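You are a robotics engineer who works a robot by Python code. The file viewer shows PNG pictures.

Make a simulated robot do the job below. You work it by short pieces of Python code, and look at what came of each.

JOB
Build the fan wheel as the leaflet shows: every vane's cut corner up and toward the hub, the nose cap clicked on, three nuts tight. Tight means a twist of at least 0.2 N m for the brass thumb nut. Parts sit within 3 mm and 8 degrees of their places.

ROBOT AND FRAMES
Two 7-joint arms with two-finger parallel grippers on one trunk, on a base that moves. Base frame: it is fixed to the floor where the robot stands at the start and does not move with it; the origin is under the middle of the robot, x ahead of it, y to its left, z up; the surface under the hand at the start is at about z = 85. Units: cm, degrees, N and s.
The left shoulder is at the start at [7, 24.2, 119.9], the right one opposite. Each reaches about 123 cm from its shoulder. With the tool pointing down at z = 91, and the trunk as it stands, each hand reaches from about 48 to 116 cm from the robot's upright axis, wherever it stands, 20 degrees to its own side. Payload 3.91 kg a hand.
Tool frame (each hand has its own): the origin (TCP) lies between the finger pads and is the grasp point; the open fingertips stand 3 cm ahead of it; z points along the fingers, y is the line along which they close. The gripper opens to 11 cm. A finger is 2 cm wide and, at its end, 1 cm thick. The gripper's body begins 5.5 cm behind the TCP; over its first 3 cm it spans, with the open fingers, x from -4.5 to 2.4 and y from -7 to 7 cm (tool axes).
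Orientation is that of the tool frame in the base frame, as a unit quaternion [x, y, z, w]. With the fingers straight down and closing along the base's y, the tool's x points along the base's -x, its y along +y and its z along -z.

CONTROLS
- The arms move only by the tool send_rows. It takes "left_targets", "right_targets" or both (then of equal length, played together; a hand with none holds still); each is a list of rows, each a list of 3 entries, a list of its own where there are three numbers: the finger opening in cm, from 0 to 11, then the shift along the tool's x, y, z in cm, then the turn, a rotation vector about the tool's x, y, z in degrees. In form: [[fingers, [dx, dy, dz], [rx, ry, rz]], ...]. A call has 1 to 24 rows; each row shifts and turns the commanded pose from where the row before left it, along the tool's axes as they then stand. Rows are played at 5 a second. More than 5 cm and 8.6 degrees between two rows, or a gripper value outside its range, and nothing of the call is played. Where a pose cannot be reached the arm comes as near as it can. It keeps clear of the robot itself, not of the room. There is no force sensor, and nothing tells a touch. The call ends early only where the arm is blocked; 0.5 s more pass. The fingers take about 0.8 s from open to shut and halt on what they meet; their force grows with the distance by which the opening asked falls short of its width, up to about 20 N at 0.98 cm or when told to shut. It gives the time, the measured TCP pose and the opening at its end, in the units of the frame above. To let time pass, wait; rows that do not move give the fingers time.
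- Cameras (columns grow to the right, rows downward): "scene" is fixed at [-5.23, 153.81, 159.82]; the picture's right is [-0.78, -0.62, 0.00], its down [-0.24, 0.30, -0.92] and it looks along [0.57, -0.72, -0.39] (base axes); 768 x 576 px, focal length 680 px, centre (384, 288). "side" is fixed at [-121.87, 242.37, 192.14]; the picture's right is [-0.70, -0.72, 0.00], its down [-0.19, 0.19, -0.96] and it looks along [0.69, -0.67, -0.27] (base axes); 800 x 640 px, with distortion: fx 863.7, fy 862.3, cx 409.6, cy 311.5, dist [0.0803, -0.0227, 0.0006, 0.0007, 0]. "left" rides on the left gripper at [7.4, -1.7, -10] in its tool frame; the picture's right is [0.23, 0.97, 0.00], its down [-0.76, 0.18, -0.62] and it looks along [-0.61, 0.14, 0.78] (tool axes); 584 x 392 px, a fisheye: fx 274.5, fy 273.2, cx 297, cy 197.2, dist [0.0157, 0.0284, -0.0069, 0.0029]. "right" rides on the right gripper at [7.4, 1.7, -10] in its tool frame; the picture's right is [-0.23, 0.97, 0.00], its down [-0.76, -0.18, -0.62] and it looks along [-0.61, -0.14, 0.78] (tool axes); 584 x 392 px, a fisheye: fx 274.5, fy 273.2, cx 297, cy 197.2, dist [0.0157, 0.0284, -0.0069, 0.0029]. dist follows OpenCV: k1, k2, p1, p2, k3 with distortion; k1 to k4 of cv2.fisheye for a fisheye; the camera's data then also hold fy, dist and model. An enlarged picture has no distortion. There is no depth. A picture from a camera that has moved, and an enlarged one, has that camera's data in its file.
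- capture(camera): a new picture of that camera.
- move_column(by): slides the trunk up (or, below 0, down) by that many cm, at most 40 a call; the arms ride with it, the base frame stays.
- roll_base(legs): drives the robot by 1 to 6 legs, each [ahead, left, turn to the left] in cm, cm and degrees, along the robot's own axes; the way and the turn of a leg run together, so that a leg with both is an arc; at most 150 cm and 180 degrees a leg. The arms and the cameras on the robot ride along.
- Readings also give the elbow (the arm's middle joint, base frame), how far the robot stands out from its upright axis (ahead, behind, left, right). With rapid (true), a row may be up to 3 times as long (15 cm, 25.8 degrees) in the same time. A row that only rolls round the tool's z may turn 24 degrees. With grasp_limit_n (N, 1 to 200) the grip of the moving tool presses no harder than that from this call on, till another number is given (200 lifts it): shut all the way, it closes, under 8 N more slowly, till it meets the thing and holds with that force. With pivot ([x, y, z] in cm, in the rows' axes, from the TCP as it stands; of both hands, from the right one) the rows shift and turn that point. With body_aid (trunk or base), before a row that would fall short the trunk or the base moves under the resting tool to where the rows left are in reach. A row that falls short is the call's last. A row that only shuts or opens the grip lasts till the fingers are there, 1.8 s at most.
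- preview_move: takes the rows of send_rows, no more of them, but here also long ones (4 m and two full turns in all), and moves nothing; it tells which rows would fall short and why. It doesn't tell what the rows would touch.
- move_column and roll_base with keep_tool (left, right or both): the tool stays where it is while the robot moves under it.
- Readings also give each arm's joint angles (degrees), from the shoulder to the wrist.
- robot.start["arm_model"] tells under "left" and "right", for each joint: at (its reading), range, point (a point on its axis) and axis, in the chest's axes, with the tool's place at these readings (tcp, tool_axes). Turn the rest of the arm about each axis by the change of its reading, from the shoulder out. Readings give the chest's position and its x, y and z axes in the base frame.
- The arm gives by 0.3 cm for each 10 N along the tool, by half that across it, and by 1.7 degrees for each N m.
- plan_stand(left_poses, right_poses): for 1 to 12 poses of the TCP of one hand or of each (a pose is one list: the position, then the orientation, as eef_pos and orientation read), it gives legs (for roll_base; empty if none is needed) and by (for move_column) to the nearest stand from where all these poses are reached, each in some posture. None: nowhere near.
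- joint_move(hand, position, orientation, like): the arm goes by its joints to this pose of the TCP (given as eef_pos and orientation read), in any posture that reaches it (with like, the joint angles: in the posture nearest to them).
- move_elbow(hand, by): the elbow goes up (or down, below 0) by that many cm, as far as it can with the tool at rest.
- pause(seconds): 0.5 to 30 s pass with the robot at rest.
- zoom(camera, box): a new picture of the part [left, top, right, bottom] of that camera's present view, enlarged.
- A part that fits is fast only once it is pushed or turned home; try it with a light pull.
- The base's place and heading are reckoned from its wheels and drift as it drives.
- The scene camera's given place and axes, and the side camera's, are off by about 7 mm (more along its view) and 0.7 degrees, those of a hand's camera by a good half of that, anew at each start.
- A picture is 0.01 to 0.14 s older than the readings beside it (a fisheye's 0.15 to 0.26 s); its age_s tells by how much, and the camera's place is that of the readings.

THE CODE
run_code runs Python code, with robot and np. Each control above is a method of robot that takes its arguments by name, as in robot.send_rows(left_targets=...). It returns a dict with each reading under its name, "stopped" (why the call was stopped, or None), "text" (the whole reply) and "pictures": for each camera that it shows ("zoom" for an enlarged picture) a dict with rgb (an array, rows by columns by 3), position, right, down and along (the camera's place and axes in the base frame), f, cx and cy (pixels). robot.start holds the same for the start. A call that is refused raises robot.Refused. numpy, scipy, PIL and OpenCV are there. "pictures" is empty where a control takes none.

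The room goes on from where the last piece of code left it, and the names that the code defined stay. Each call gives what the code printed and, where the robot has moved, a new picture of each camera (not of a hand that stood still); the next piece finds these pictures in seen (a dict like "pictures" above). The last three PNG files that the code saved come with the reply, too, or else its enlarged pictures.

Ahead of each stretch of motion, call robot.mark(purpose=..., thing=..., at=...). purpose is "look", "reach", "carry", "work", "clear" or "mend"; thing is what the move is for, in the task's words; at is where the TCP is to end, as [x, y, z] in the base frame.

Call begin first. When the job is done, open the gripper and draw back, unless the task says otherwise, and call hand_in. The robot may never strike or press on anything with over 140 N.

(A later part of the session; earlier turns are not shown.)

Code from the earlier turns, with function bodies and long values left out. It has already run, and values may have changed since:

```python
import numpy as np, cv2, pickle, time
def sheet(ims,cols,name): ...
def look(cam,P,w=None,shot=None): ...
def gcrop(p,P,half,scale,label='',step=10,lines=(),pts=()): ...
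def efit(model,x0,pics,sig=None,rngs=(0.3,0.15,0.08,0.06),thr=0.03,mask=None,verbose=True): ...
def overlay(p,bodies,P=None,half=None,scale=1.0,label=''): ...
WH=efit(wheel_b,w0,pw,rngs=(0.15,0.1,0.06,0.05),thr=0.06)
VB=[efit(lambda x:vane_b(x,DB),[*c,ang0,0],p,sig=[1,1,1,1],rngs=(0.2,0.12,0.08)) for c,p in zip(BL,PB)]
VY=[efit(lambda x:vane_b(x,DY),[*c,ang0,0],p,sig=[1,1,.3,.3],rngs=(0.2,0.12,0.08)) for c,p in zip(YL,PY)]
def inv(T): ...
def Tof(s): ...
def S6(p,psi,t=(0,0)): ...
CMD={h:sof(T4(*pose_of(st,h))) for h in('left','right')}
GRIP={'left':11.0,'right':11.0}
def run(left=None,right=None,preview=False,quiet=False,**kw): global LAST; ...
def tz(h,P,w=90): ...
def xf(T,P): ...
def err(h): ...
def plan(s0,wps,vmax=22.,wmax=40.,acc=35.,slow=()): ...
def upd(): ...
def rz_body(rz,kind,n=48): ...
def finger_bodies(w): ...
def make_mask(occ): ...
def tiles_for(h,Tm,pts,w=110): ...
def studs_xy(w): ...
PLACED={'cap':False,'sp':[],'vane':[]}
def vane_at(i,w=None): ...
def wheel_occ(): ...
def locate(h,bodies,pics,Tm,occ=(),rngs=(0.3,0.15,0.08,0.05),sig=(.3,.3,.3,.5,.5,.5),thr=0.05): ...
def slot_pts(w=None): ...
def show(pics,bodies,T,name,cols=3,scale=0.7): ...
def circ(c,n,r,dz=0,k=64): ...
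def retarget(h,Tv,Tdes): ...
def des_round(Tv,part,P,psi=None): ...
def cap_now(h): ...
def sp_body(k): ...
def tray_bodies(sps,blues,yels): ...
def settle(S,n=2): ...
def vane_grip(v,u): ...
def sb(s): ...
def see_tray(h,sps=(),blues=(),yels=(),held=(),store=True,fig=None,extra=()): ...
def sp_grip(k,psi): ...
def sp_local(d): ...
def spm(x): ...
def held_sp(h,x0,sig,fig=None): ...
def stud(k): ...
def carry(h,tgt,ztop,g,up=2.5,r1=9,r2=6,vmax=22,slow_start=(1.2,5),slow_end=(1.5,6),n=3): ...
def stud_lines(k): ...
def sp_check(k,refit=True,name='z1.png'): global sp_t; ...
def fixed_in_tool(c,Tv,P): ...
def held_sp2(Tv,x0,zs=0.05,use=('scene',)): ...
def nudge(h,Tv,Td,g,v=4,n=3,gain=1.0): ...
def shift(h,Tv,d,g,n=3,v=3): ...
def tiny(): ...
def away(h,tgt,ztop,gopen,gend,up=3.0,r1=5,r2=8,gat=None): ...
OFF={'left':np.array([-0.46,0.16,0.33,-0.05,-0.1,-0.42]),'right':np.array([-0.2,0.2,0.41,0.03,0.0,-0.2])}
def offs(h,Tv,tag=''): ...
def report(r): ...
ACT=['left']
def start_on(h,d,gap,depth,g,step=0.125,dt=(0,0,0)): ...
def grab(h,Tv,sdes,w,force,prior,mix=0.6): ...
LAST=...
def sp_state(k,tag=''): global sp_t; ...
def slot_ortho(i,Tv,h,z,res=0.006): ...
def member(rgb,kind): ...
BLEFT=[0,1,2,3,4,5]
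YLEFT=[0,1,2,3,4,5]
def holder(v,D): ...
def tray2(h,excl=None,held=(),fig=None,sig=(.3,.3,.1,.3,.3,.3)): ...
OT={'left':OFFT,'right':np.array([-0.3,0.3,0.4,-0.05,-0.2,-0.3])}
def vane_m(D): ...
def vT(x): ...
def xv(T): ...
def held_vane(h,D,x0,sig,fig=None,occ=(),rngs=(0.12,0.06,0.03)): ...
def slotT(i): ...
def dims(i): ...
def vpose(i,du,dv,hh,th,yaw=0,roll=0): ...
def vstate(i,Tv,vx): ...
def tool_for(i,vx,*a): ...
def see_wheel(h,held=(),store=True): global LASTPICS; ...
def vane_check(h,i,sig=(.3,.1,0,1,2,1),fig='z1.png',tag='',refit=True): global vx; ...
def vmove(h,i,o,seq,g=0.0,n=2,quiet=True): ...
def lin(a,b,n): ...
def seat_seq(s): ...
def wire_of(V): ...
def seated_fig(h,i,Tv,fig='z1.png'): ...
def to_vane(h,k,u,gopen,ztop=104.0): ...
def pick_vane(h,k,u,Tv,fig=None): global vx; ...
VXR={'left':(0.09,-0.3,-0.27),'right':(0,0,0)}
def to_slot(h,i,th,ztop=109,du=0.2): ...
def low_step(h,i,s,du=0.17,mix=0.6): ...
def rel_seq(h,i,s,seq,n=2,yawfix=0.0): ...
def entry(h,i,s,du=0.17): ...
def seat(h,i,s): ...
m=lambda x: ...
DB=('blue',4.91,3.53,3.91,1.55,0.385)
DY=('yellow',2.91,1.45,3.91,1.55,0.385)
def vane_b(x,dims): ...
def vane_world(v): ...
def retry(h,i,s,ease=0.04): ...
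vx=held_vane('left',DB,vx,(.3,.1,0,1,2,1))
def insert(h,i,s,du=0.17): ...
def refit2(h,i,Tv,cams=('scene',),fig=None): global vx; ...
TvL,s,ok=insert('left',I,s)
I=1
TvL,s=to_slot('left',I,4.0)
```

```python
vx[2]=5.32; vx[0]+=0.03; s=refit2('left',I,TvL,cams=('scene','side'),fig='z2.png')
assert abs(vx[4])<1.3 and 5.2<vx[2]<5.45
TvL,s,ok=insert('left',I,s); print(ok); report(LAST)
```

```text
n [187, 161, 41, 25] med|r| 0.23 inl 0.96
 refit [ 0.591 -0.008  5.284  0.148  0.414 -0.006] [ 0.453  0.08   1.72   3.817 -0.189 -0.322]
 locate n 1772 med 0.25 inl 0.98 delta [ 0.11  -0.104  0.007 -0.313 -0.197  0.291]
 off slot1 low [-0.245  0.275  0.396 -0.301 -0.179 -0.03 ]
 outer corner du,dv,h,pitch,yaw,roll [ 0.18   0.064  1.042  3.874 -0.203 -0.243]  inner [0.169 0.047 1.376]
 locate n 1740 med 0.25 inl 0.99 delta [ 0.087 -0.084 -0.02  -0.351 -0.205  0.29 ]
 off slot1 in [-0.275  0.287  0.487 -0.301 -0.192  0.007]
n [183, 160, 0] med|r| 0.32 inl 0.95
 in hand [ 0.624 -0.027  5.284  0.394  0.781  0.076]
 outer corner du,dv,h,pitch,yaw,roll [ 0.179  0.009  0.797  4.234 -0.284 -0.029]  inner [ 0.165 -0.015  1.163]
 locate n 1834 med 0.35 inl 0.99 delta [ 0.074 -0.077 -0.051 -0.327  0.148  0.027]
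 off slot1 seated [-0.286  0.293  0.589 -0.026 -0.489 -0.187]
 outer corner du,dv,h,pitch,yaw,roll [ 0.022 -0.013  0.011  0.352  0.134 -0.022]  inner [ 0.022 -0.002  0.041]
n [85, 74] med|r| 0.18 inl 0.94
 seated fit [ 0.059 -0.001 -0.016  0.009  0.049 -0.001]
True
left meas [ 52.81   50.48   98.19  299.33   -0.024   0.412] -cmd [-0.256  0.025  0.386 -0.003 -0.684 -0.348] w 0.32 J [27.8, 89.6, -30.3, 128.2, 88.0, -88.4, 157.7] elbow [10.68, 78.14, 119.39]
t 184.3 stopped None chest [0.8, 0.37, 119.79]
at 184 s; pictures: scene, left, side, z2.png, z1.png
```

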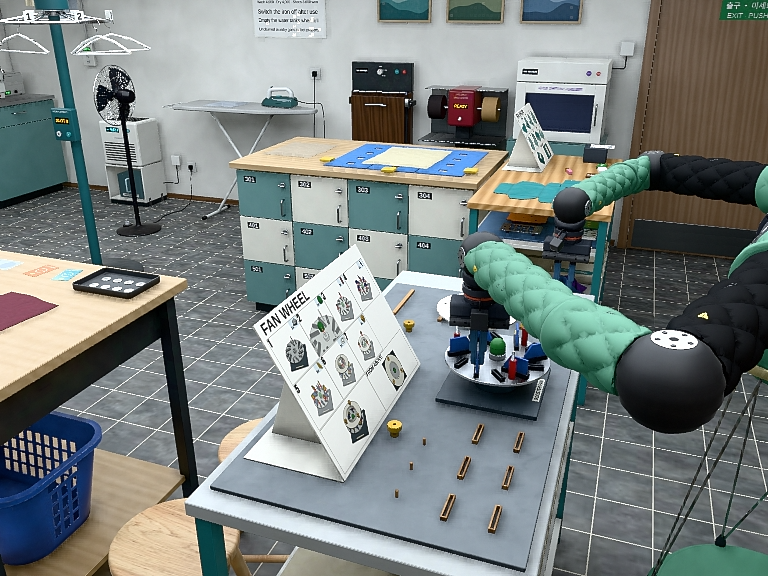

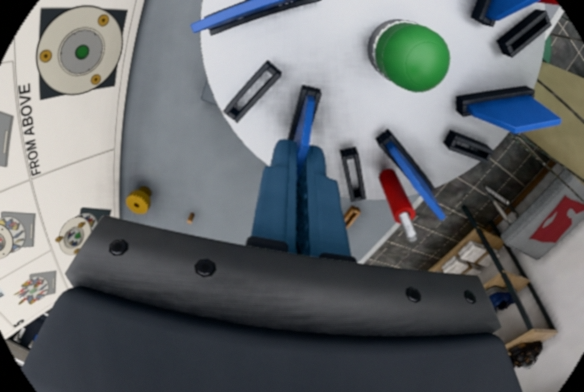

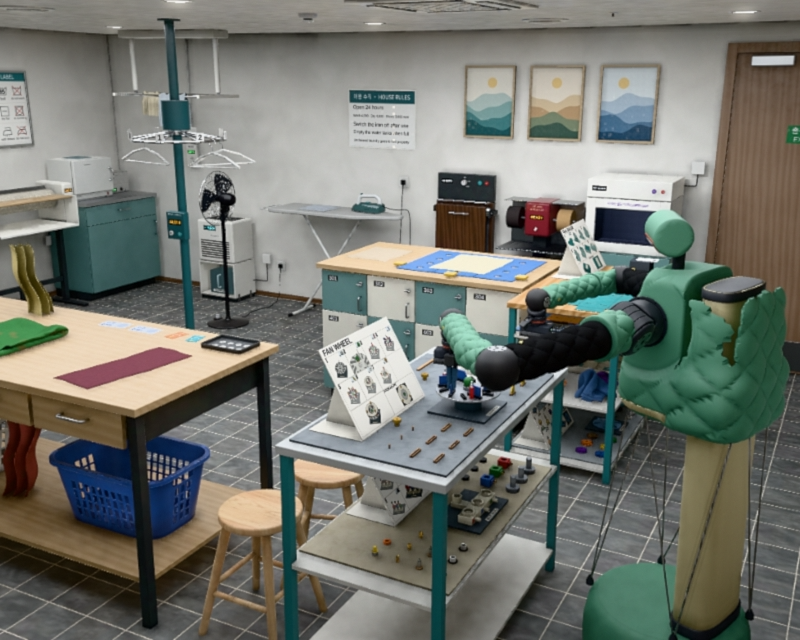

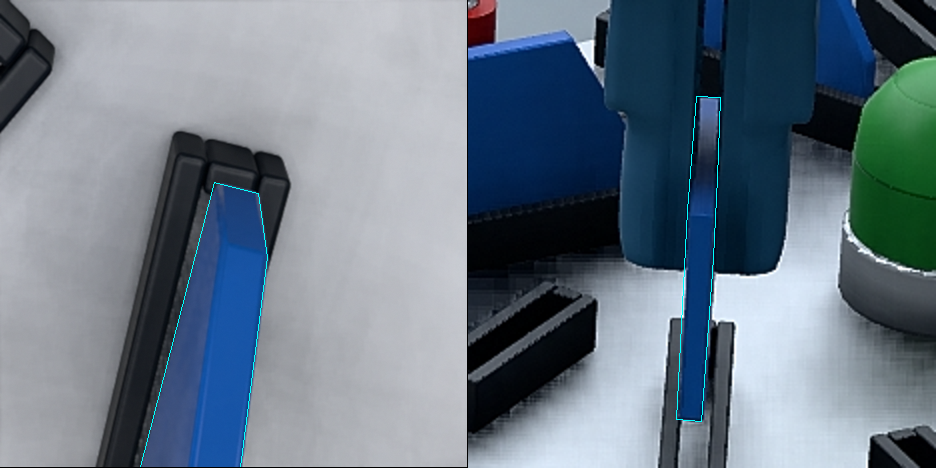

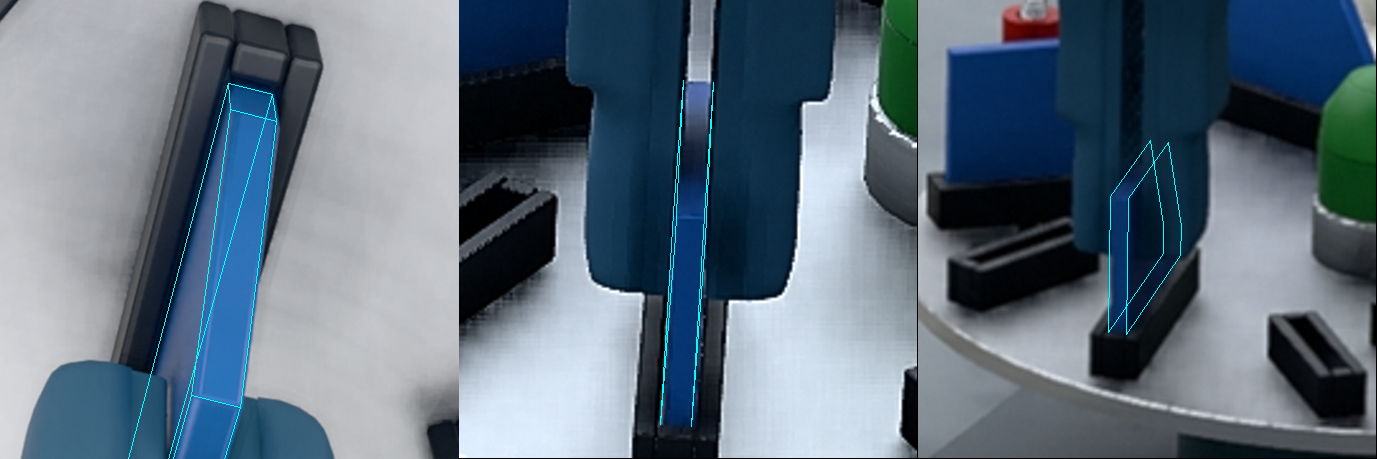

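```python
PLACED['vane'].append(1)
tg=S6([55.5,69,121.5],195)
c=CMD['left'].copy(); a=c.copy(); a[2]=110
S=[c]+settle(plan(c,[(a,7),(tg,0)],slow=[(0,2,7)]),1)
k0=next(i for i,s in enumerate(S) if s[2]>106); g=[1.2]*k0+[4.4]*(len(S)-k0)
r=run(left=(S,g),preview=True); assert 'every row' in r['text']
robot.mark(purpose='clear',thing='blue vane',at=list(tg[:3]))
r=run(left=(S,g))
ACT[0]='right'; report(LAST)
TvR=tray2('right',fig='z2.png',sig=(.3,.3,.1,.1,.1,.3)); offs('right',TvR,'Y2 hover')
P=[*WH[:2],95]; gcrop(look('scene',P,140),P,380,1.3,lines=[L for k in PLACED['vane'] for L in wire_of(vane_at(k))[:1]]).save('z1.png')
```

```text
21 rows: every row is in reach
21 rows
left meas [ 55.13   69.25  121.56  194.818  -0.454  -0.059] -cmd [-0.37   0.25   0.06  -0.182 -0.454 -0.059] w 4.39 J [39.5, 94.0, -18.4, 106.3, 99.5, -108.9, 30.8] elbow [8.05, 78.25, 124.35]
t 189.4 stopped None chest [0.9, 0.39, 119.84]
right meas [ 58.11    0.53   95.42  108.392   0.16    0.026] -cmd [ 0.092 -0.294  0.112  0.119  0.174 -0.006] w 1.99 J [83.4, 32.2, -89.0, 123.4, -96.4, 90.6, -17.3] elbow [54.24, -50.05, 114.69]
t 189.4 stopped None chest [0.9, 0.39, 119.84]
 locate n 408 med 0.32 inl 0.89 delta [-0.01  -0.018 -0.004  0.063  0.129 -0.099]
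 off Y2 hover [-0.314  0.285  0.404  0.049 -0.098 -0.2  ]
at 189 s; pictures: scene, left, side, z2.png, z1.png
```

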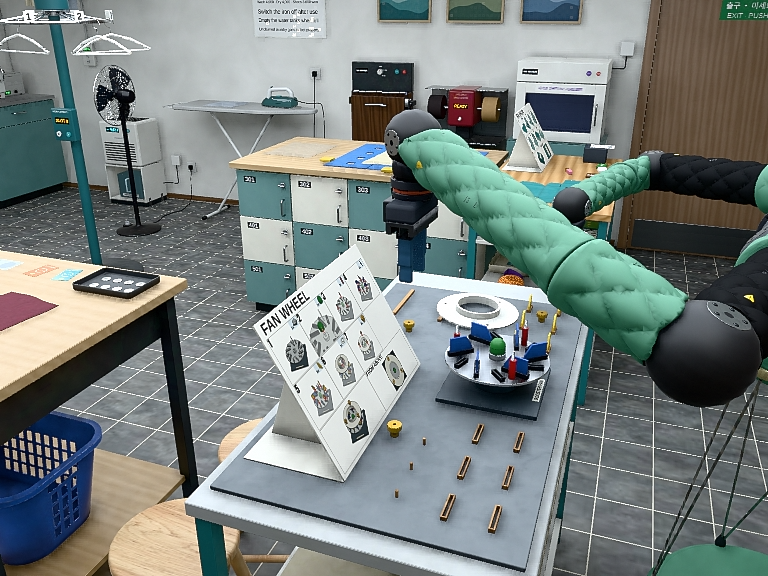

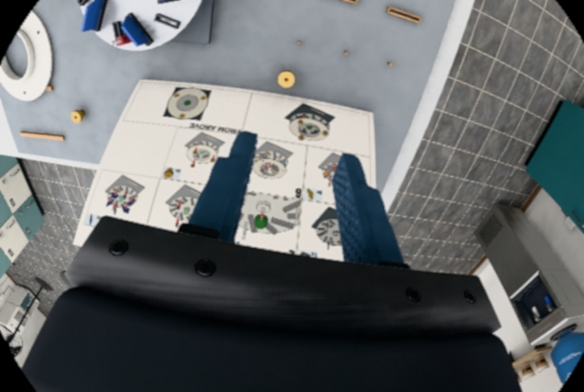

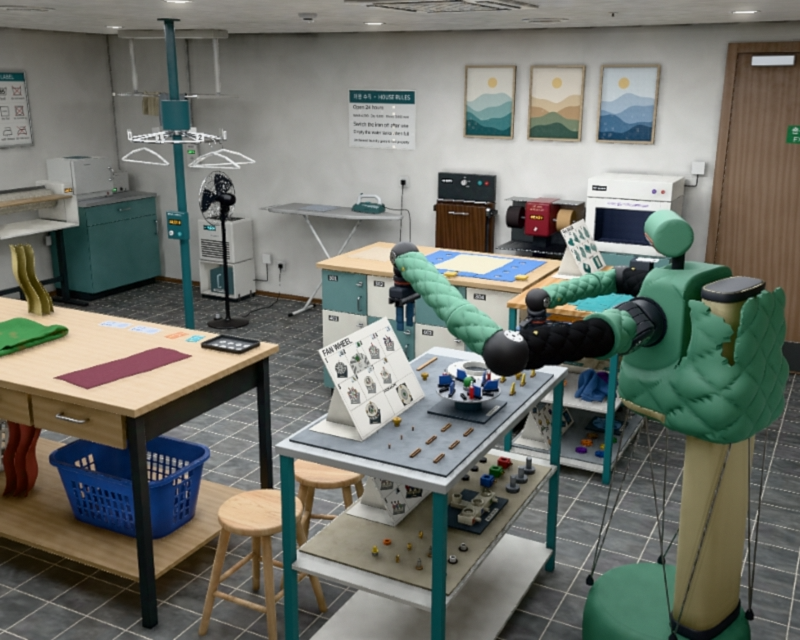

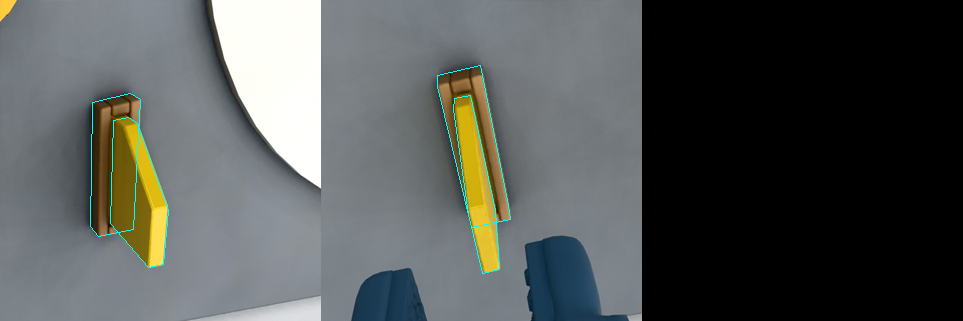

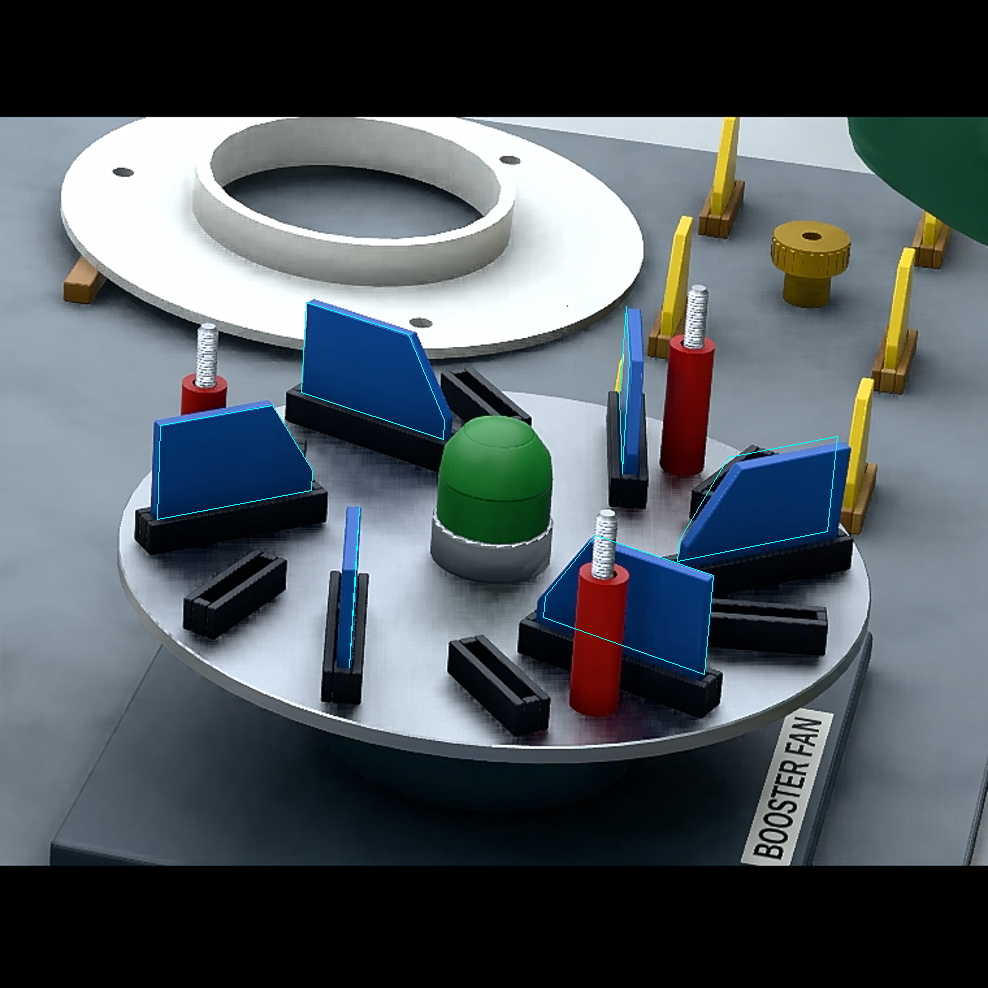

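```python
OT['right']=np.array([-0.3,0.29,0.4,0.03,-0.1,-0.2]); OFF['right']=np.array([-0.21,0.2,0.41,0.03,0.0,-0.2])
_g=GRIP['right']
def pick_vane(h,k,u,Tv,fig=None):
    global vx
    V,D,L=(VB,DB,BLEFT) if h=='left' else (VY,DY,YLEFT)
    r=grab(h,Tv,vane_grip(V[k],u),GRIP[h],20,OT[h])
    x0=xv(inv(Tof(CMD[h]+OT[h]))@vane_world(V[k]))
    T=tray2(h,excl=k,held=[vane_m(D)(x0)[0][0]],fig=fig,sig=(.3,.3,.05,.1,.1,.3)); offs(h,T,'grip')
    x1=xv(inv(T)@vane_world(V[k])); print('from table',x1,'by command',x0)
    vx=np.r_[x1[0],0.0,0.6*x1[2]+0.4*x0[2]-0.03,*VXR[h]]
    assert 0.15<LAST[h+'_grip_width']<0.5; L.remove(k)
robot.mark(purpose='reach',thing='yellow vane',at=list(sb(vane_grip(VY[2],-0.5))[:3]))
pick_vane('right',2,-0.5,TvR); I=10
TvR,s=to_slot('right',I,6.5)
```

```text
off hover [-0.314  0.285  0.404  0.049 -0.098 -0.2  ]
corr [ 0.135  0.062 -4.19  -0.064 -0.     0.   ]
7 rows
right meas [ 58.14    0.73   91.34  108.392   0.134   0.186] -cmd [-0.013 -0.155  0.222  0.183  0.148  0.154] w 0.3 J [81.6, 31.8, -91.7, 122.3, -99.6, 88.3, -17.7] elbow [54.42, -49.47, 112.4]
t 191.3 stopped None chest [0.77, 0.52, 119.57]
 locate n 483 med 0.25 inl 0.92 delta [ 0.028  0.082 -0.032  0.144  0.159 -0.167]
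 off grip [-0.231  0.343  0.432  0.197  0.006 -0.014]
from table [ 0.472 -0.088  5.42  -0.02   0.002  0.155] by command [ 0.515 -0.021  5.386  0.124  0.161 -0.012]
22 rows: every row is in reach
22 rows
right meas [ 57.86   34.96   99.82  148.724   3.388   5.722] -cmd [-0.03  -0.195  0.145 -0.332  0.049 -0.055] w 0.32 J [86.0, -4.0, -86.3, 92.5, -89.0, 89.9, -52.3] elbow [60.79, -17.03, 115.94]
t 196.0 stopped None chest [0.95, 0.79, 119.5]
 locate n 1568 med 0.30 inl 0.99 delta [ 0.109 -0.023 -0.021  0.232 -0.167  0.417]
 off slot10 hover [-0.313  0.235  0.446 -0.374 -0.285 -0.223]
n [137, 81, 0] med|r| 0.12 inl 0.98
 in hand [ 0.493  0.005  5.376 -0.197 -0.097  0.16 ]
 outer corner du,dv,h,pitch,yaw,roll [ 0.311  0.051  1.592  6.235 -0.58   0.099]  inner [0.294 0.021 1.913]
at 196 s; pictures: scene, right, side, z1.png
```

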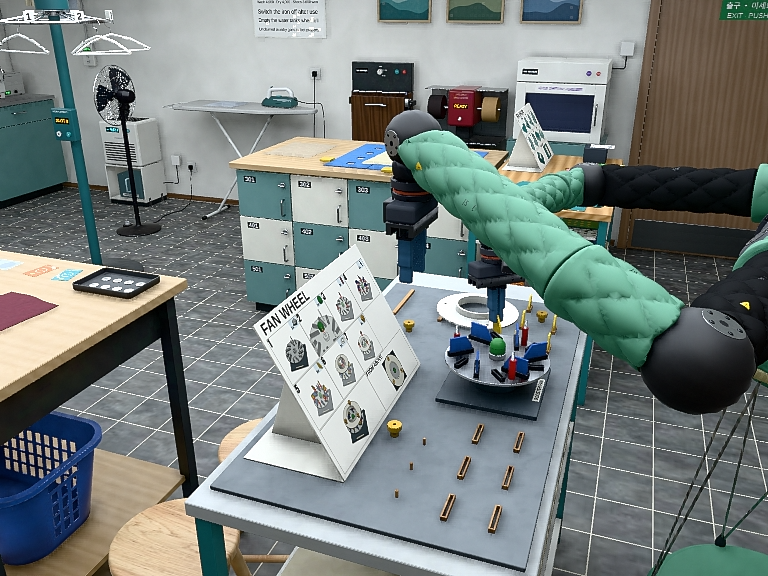

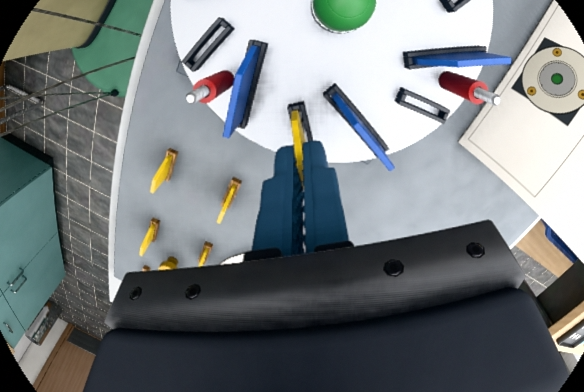

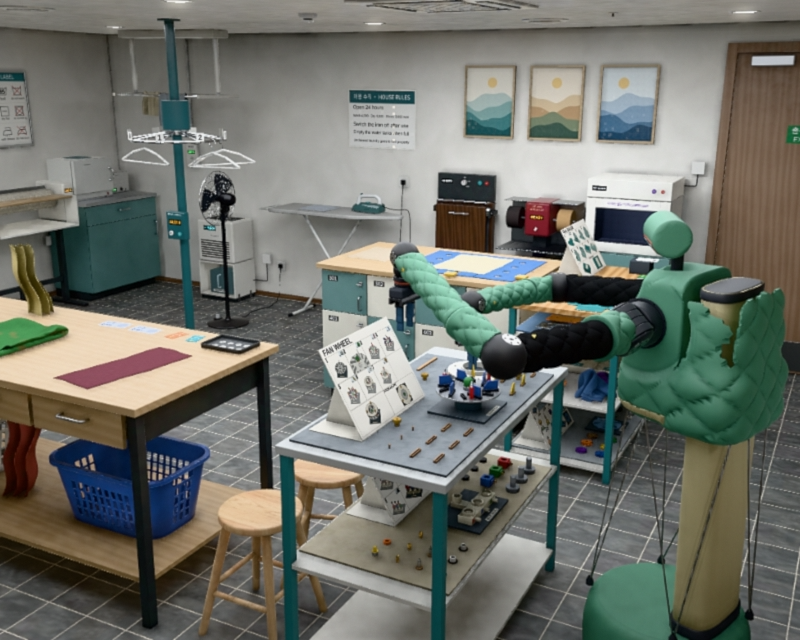

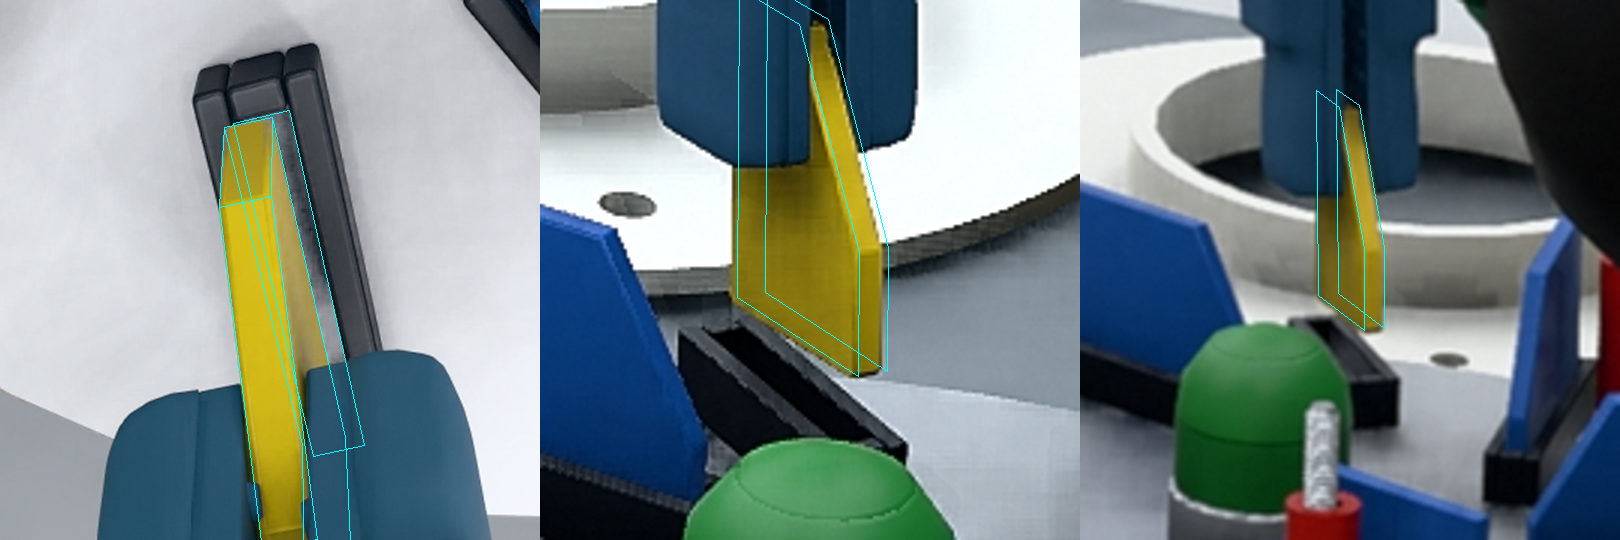

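```python
T=vT(vx); pp=[tz('right',xf(T,P),64) for P in([1.2,0,0.6],[0.3,0,3])]+[fixed_in_tool('scene',TvR,xf(TvR@T,[0,0,1.5]))]
m=lambda x:vane_m(('yellow',x[6],x[7],x[8],x[9],0.385))(x[:6])
x=efit(m,np.r_[vx,2.91,1.45,3.91,1.55],pp,sig=[.3,.1,.3,1,2,1,.1,.3,.02,.1],rngs=(0.12,0.06,0.04),mask=make_mask(finger_bodies(0.31)),thr=0.02); print(x)
VXR['right']=(-0.15,0,0.12)
s=refit2('right',I,TvR,fig='z2.png')
assert abs(vx[4])<1.5 and 5.25<vx[2]<5.55
TvR,s,ok=insert('right',I,s); print(ok); report(LAST)
```

```text
n [138, 101, 22] med|r| 0.11 inl 0.96
[ 0.416 -0.001  5.45  -0.415  0.248  0.236  3.019  1.46   3.91   1.552]
n [138, 84, 21] med|r| 0.15 inl 0.96
 refit [ 0.469  0.     5.447 -0.293  0.113  0.151] [ 0.296  0.056  1.514  6.445 -0.572  0.003]
 locate n 1426 med 0.29 inl 0.99 delta [ 0.042 -0.024  0.01  -0.057 -0.297 -0.035]
 off slot10 low [-0.259  0.201  0.431  0.062 -0.101 -0.485]
 outer corner du,dv,h,pitch,yaw,roll [ 0.137 -0.025  1.073  6.316  0.459 -0.402]  inner [ 0.119 -0.002  1.397]
 locate n 1398 med 0.27 inl 0.99 delta [-0.011 -0.042 -0.176  0.176 -0.185  0.109]
 off slot10 in [-0.204  0.147  0.591 -0.07  -0.246 -0.27 ]
n [139, 85, 0] med|r| 0.33 inl 0.93
 in hand [ 0.479  0.013  5.447 -0.494  0.502 -0.255]
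 outer corner du,dv,h,pitch,yaw,roll [ 0.117  0.01   0.871  6.816  0.723 -0.4  ]  inner [0.096 0.047 1.221]
CHECK entry
False
right meas [ 57.91   35.01   99.05  149.59    3.311   5.631] -cmd [-0.034 -0.138  0.154 -0.038 -0.028 -0.146] w 0.32 J [85.7, -3.9, -86.6, 92.5, -89.4, 89.6, -53.3] elbow [60.51, -16.78, 115.76]
t 199.2 stopped None chest [0.94, 0.79, 119.5]
at 199 s; pictures: scene, right, side, z2.png, z1.png
```

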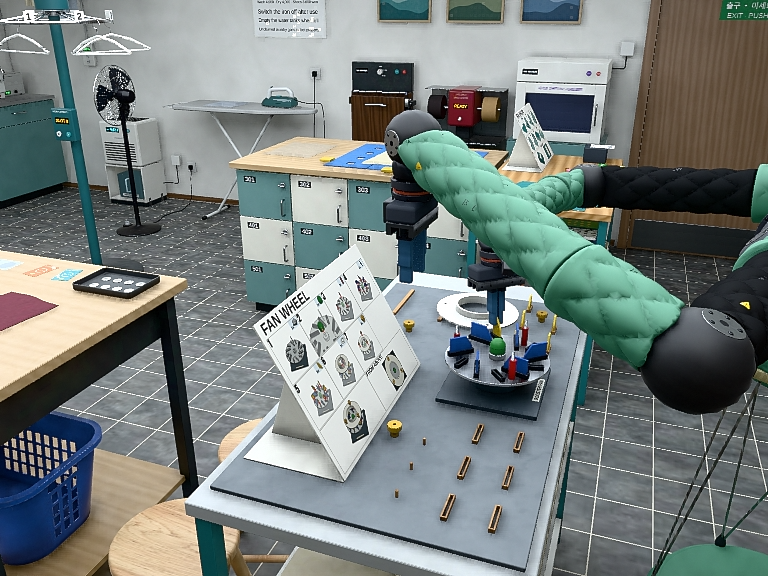

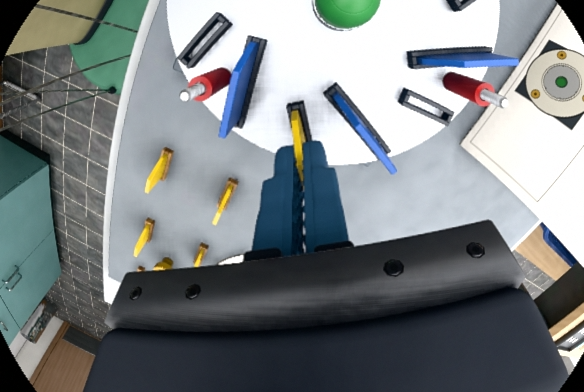

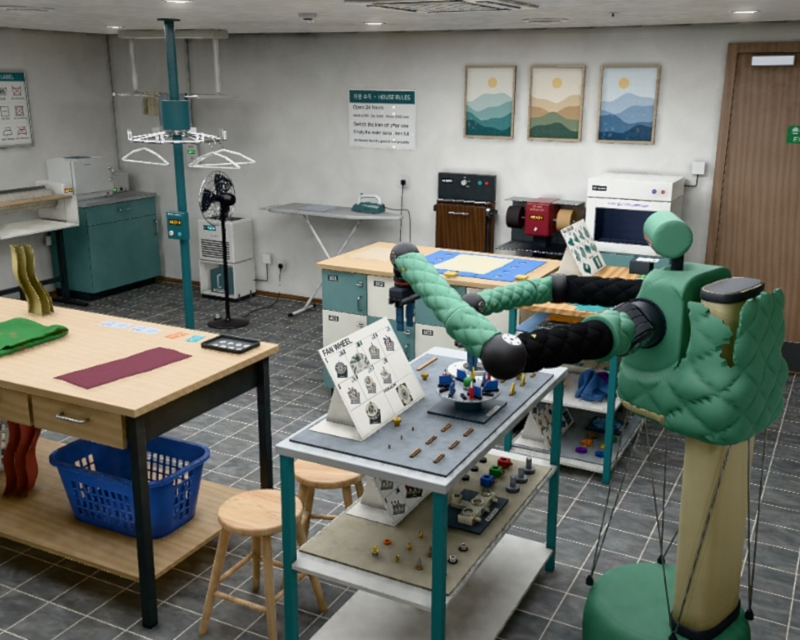

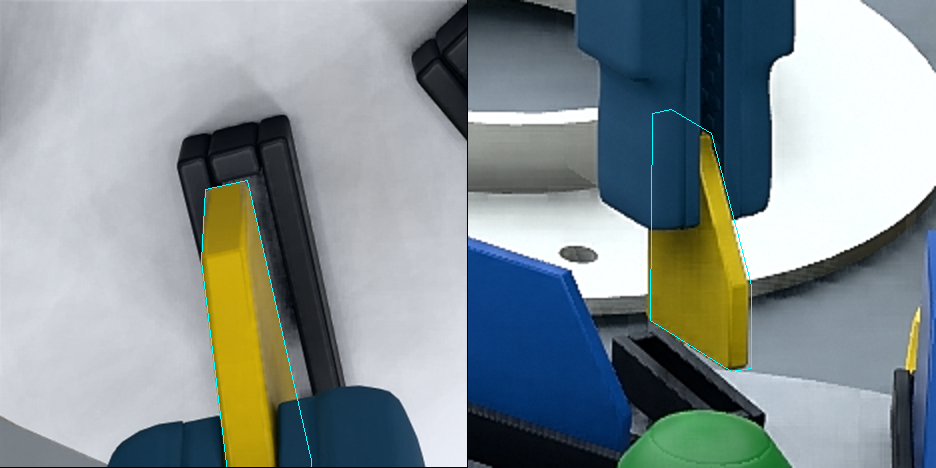

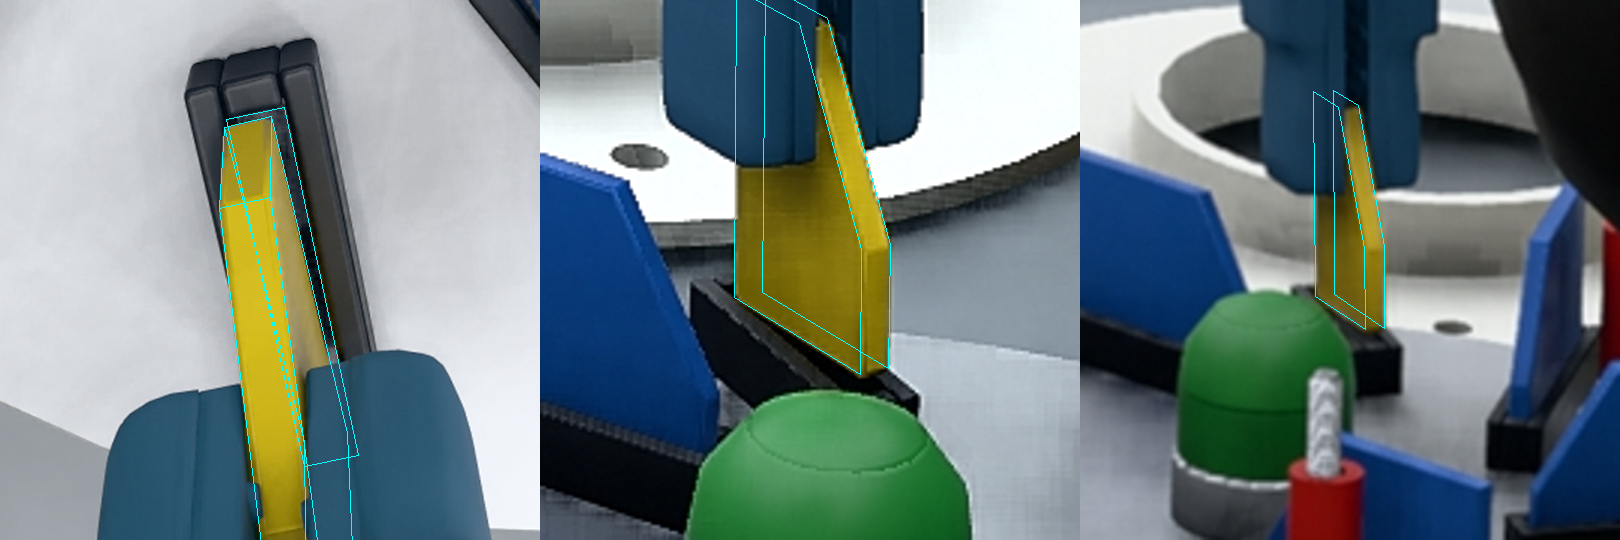

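```python
LAST=robot.pause(seconds=0.5); report(LAST)
TvR,s=vane_check('right',I,tag='again',sig=(.1,.05,0,.3,2,.3))
```

```text
right meas [ 57.91   35.01   99.04  149.59    3.311   5.631] -cmd [-0.034 -0.138  0.144 -0.038 -0.028 -0.146] w 0.32 J [85.7, -3.9, -86.6, 92.5, -89.4, 89.6, -53.3] elbow [60.51, -16.78, 115.76]
t 199.7 stopped None chest [0.94, 0.79, 119.5]
 locate n 1406 med 0.29 inl 0.99 delta [-0.021 -0.045 -0.182  0.159 -0.189  0.115]
 off slot10 again [-0.197  0.14   0.591 -0.076 -0.233 -0.283]
n [139, 85, 0] med|r| 0.34 inl 0.95
 in hand [ 0.48   0.012  5.447 -0.51   0.631 -0.235]
 outer corner du,dv,h,pitch,yaw,roll [ 0.108  0.011  0.867  6.941  0.698 -0.431]  inner [0.086 0.047 1.224]
at 200 s; pictures: scene, side, z1.png
```

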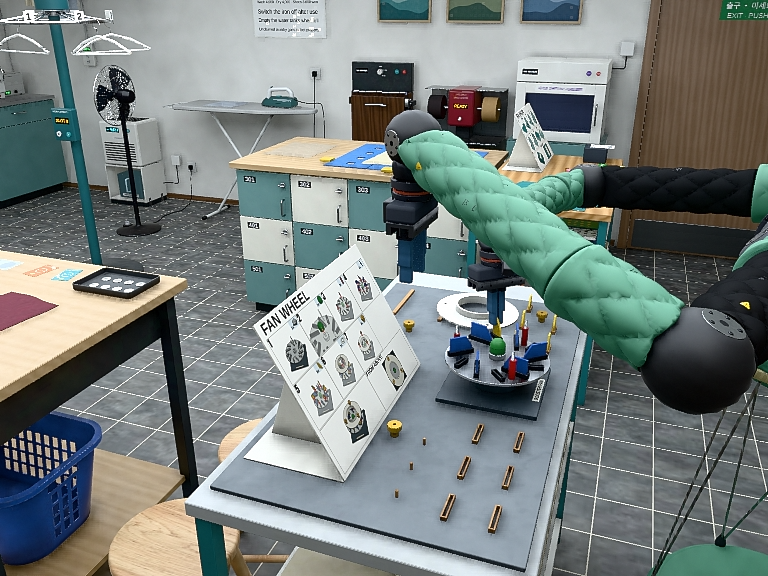

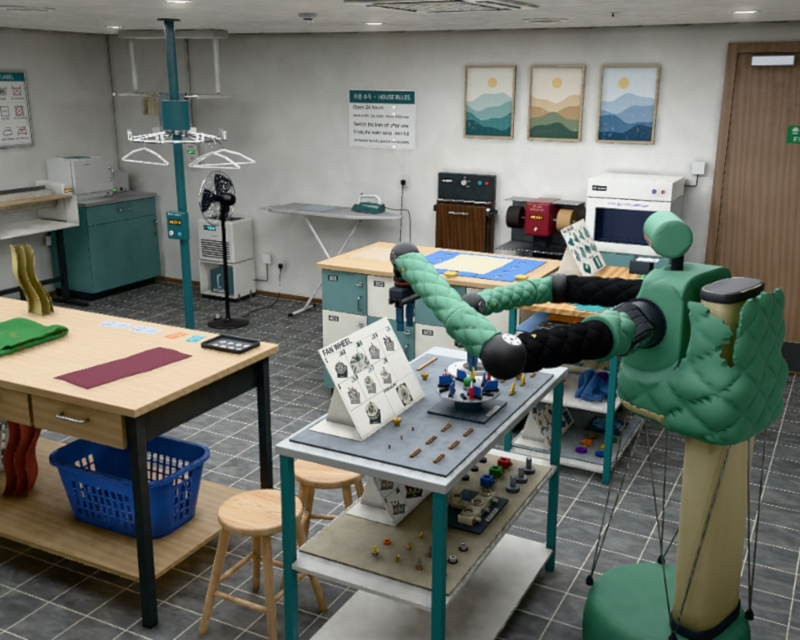

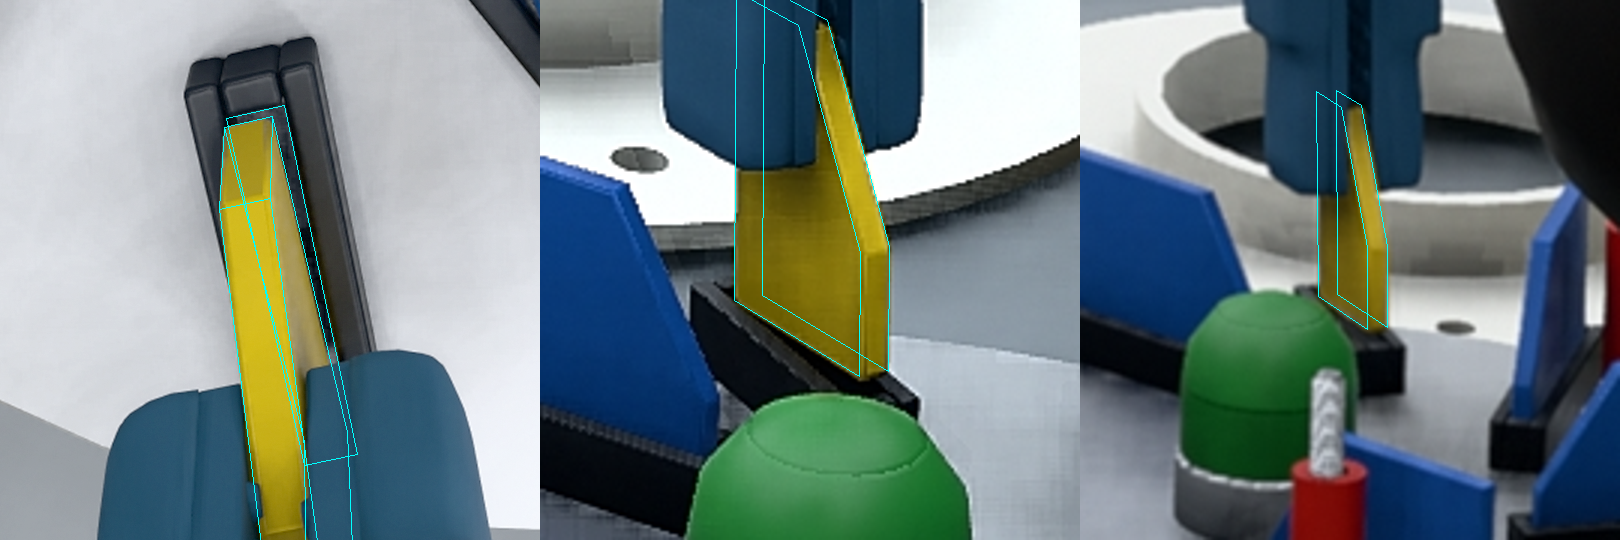

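```python
th=s[3]; h0=s[2]
rel_seq('right',I,s,[(0.13,-0.015,h0+0.02,th),(0.15,-0.04,h0+0.02,th),(0.16,-0.065,h0+0.01,th),(0.16,-0.085,h0,th),(0.16,-0.07,h0-0.02,th),(0.16,-0.05,h0-0.04,th)],yawfix=-0.5)
TvR,s=vane_check('right',I,tag='in2',sig=(.1,.05,0,.3,2,.3))
```

```text
locate n 1377 med 0.29 inl 0.99 delta [-0.045  0.008 -0.046  0.46  -0.112  0.149]
 off slot10 in2 [-0.163  0.182  0.493 -0.093 -0.453 -0.06 ]
n [140, 86, 0] med|r| 0.34 inl 0.93
 in hand [ 0.489  0.     5.447 -0.552  0.428  0.036]
 outer corner du,dv,h,pitch,yaw,roll [ 0.168 -0.055  0.735  6.819 -0.112 -0.135]  inner [ 0.147 -0.061  1.085]
at 201 s; pictures: scene, side, z1.png
```

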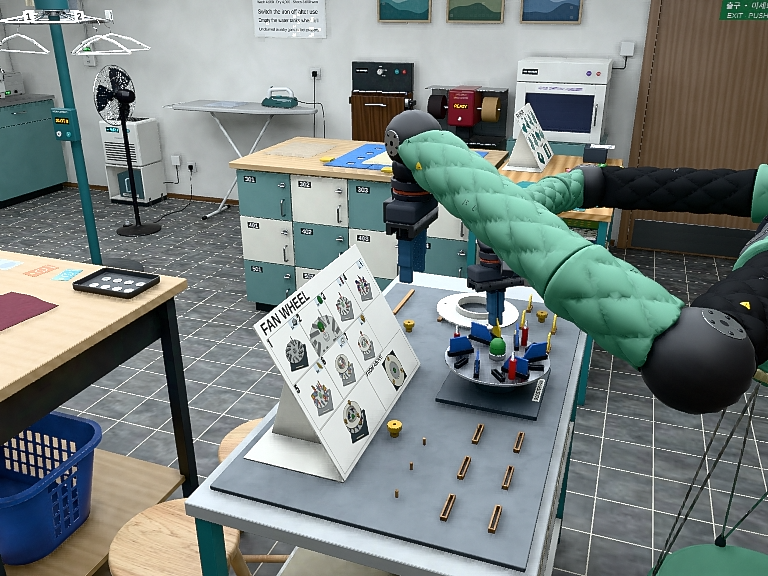

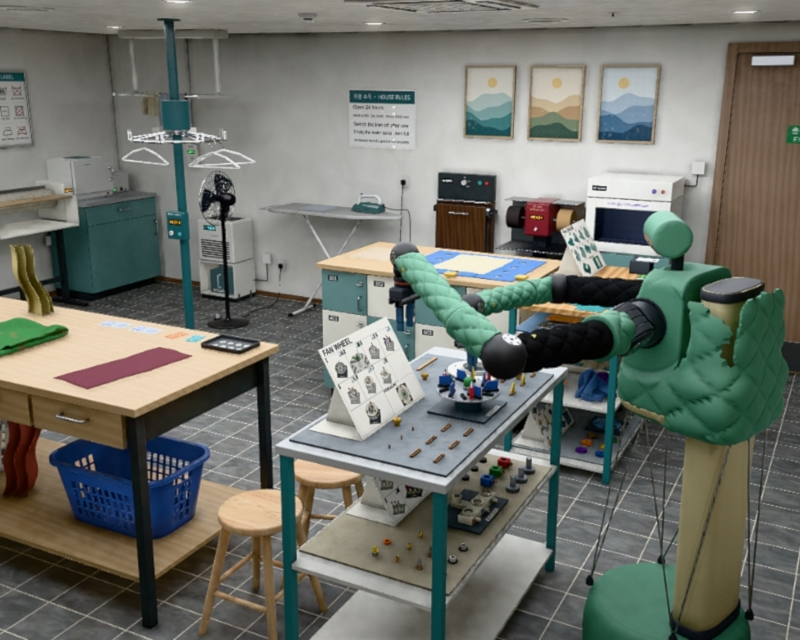

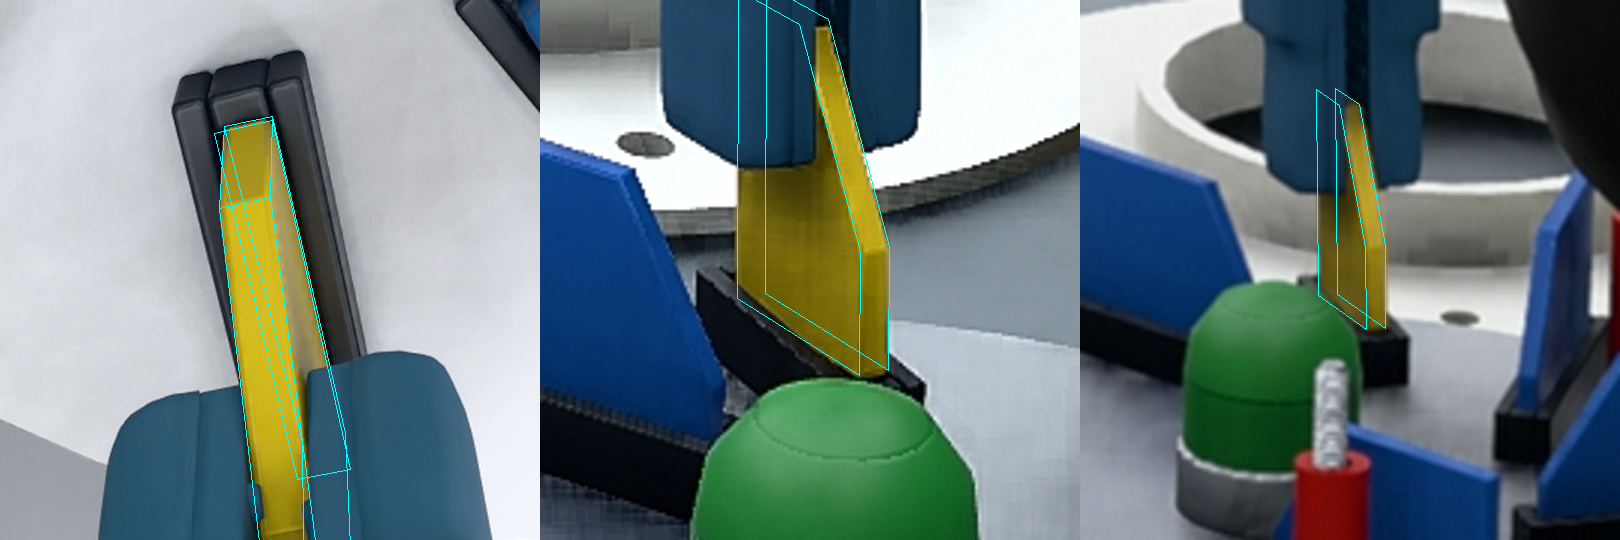

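```python
_vstate=vstate; DVB=[-0.025]
def vstate(i,Tv,vx):
    s,f=_vstate(i,Tv,vx)
    if i>=6: s=s.copy(); s[1]-=DVB[0]
    return s,f
s,_=vstate(I,TvR,vx); print(s)
TvR,s=seat('right',I,s); report(LAST)
```

```text
[ 0.168 -0.03   0.735  6.819 -0.112 -0.135]
 locate n 1360 med 0.28 inl 0.98 delta [-0.078  0.029 -0.093  0.292  0.126 -0.016]
 off slot10 seated [-0.128  0.185  0.59   0.045 -0.186  0.058]
 outer corner du,dv,h,pitch,yaw,roll [-0.005 -0.039  0.013  0.239  0.074 -0.316]  inner [-0.005 -0.06   0.025]
n [47, 35] med|r| 0.18 inl 1.00
 seated fit [-0.065 -0.006  0.013  0.721 -0.052  0.002]
right meas [ 57.65   35.36   98.27  149.259  -0.221   0.061] -cmd [ 0.15  -0.094  0.312  0.107 -0.108  0.16 ] w 0.32 J [87.6, -5.7, -89.5, 92.8, -92.6, 90.8, -50.8] elbow [60.43, -14.9, 117.54]
t 203.5 stopped None chest [0.75, 0.78, 119.52]
at 204 s; pictures: scene, right, side, z1.png
```

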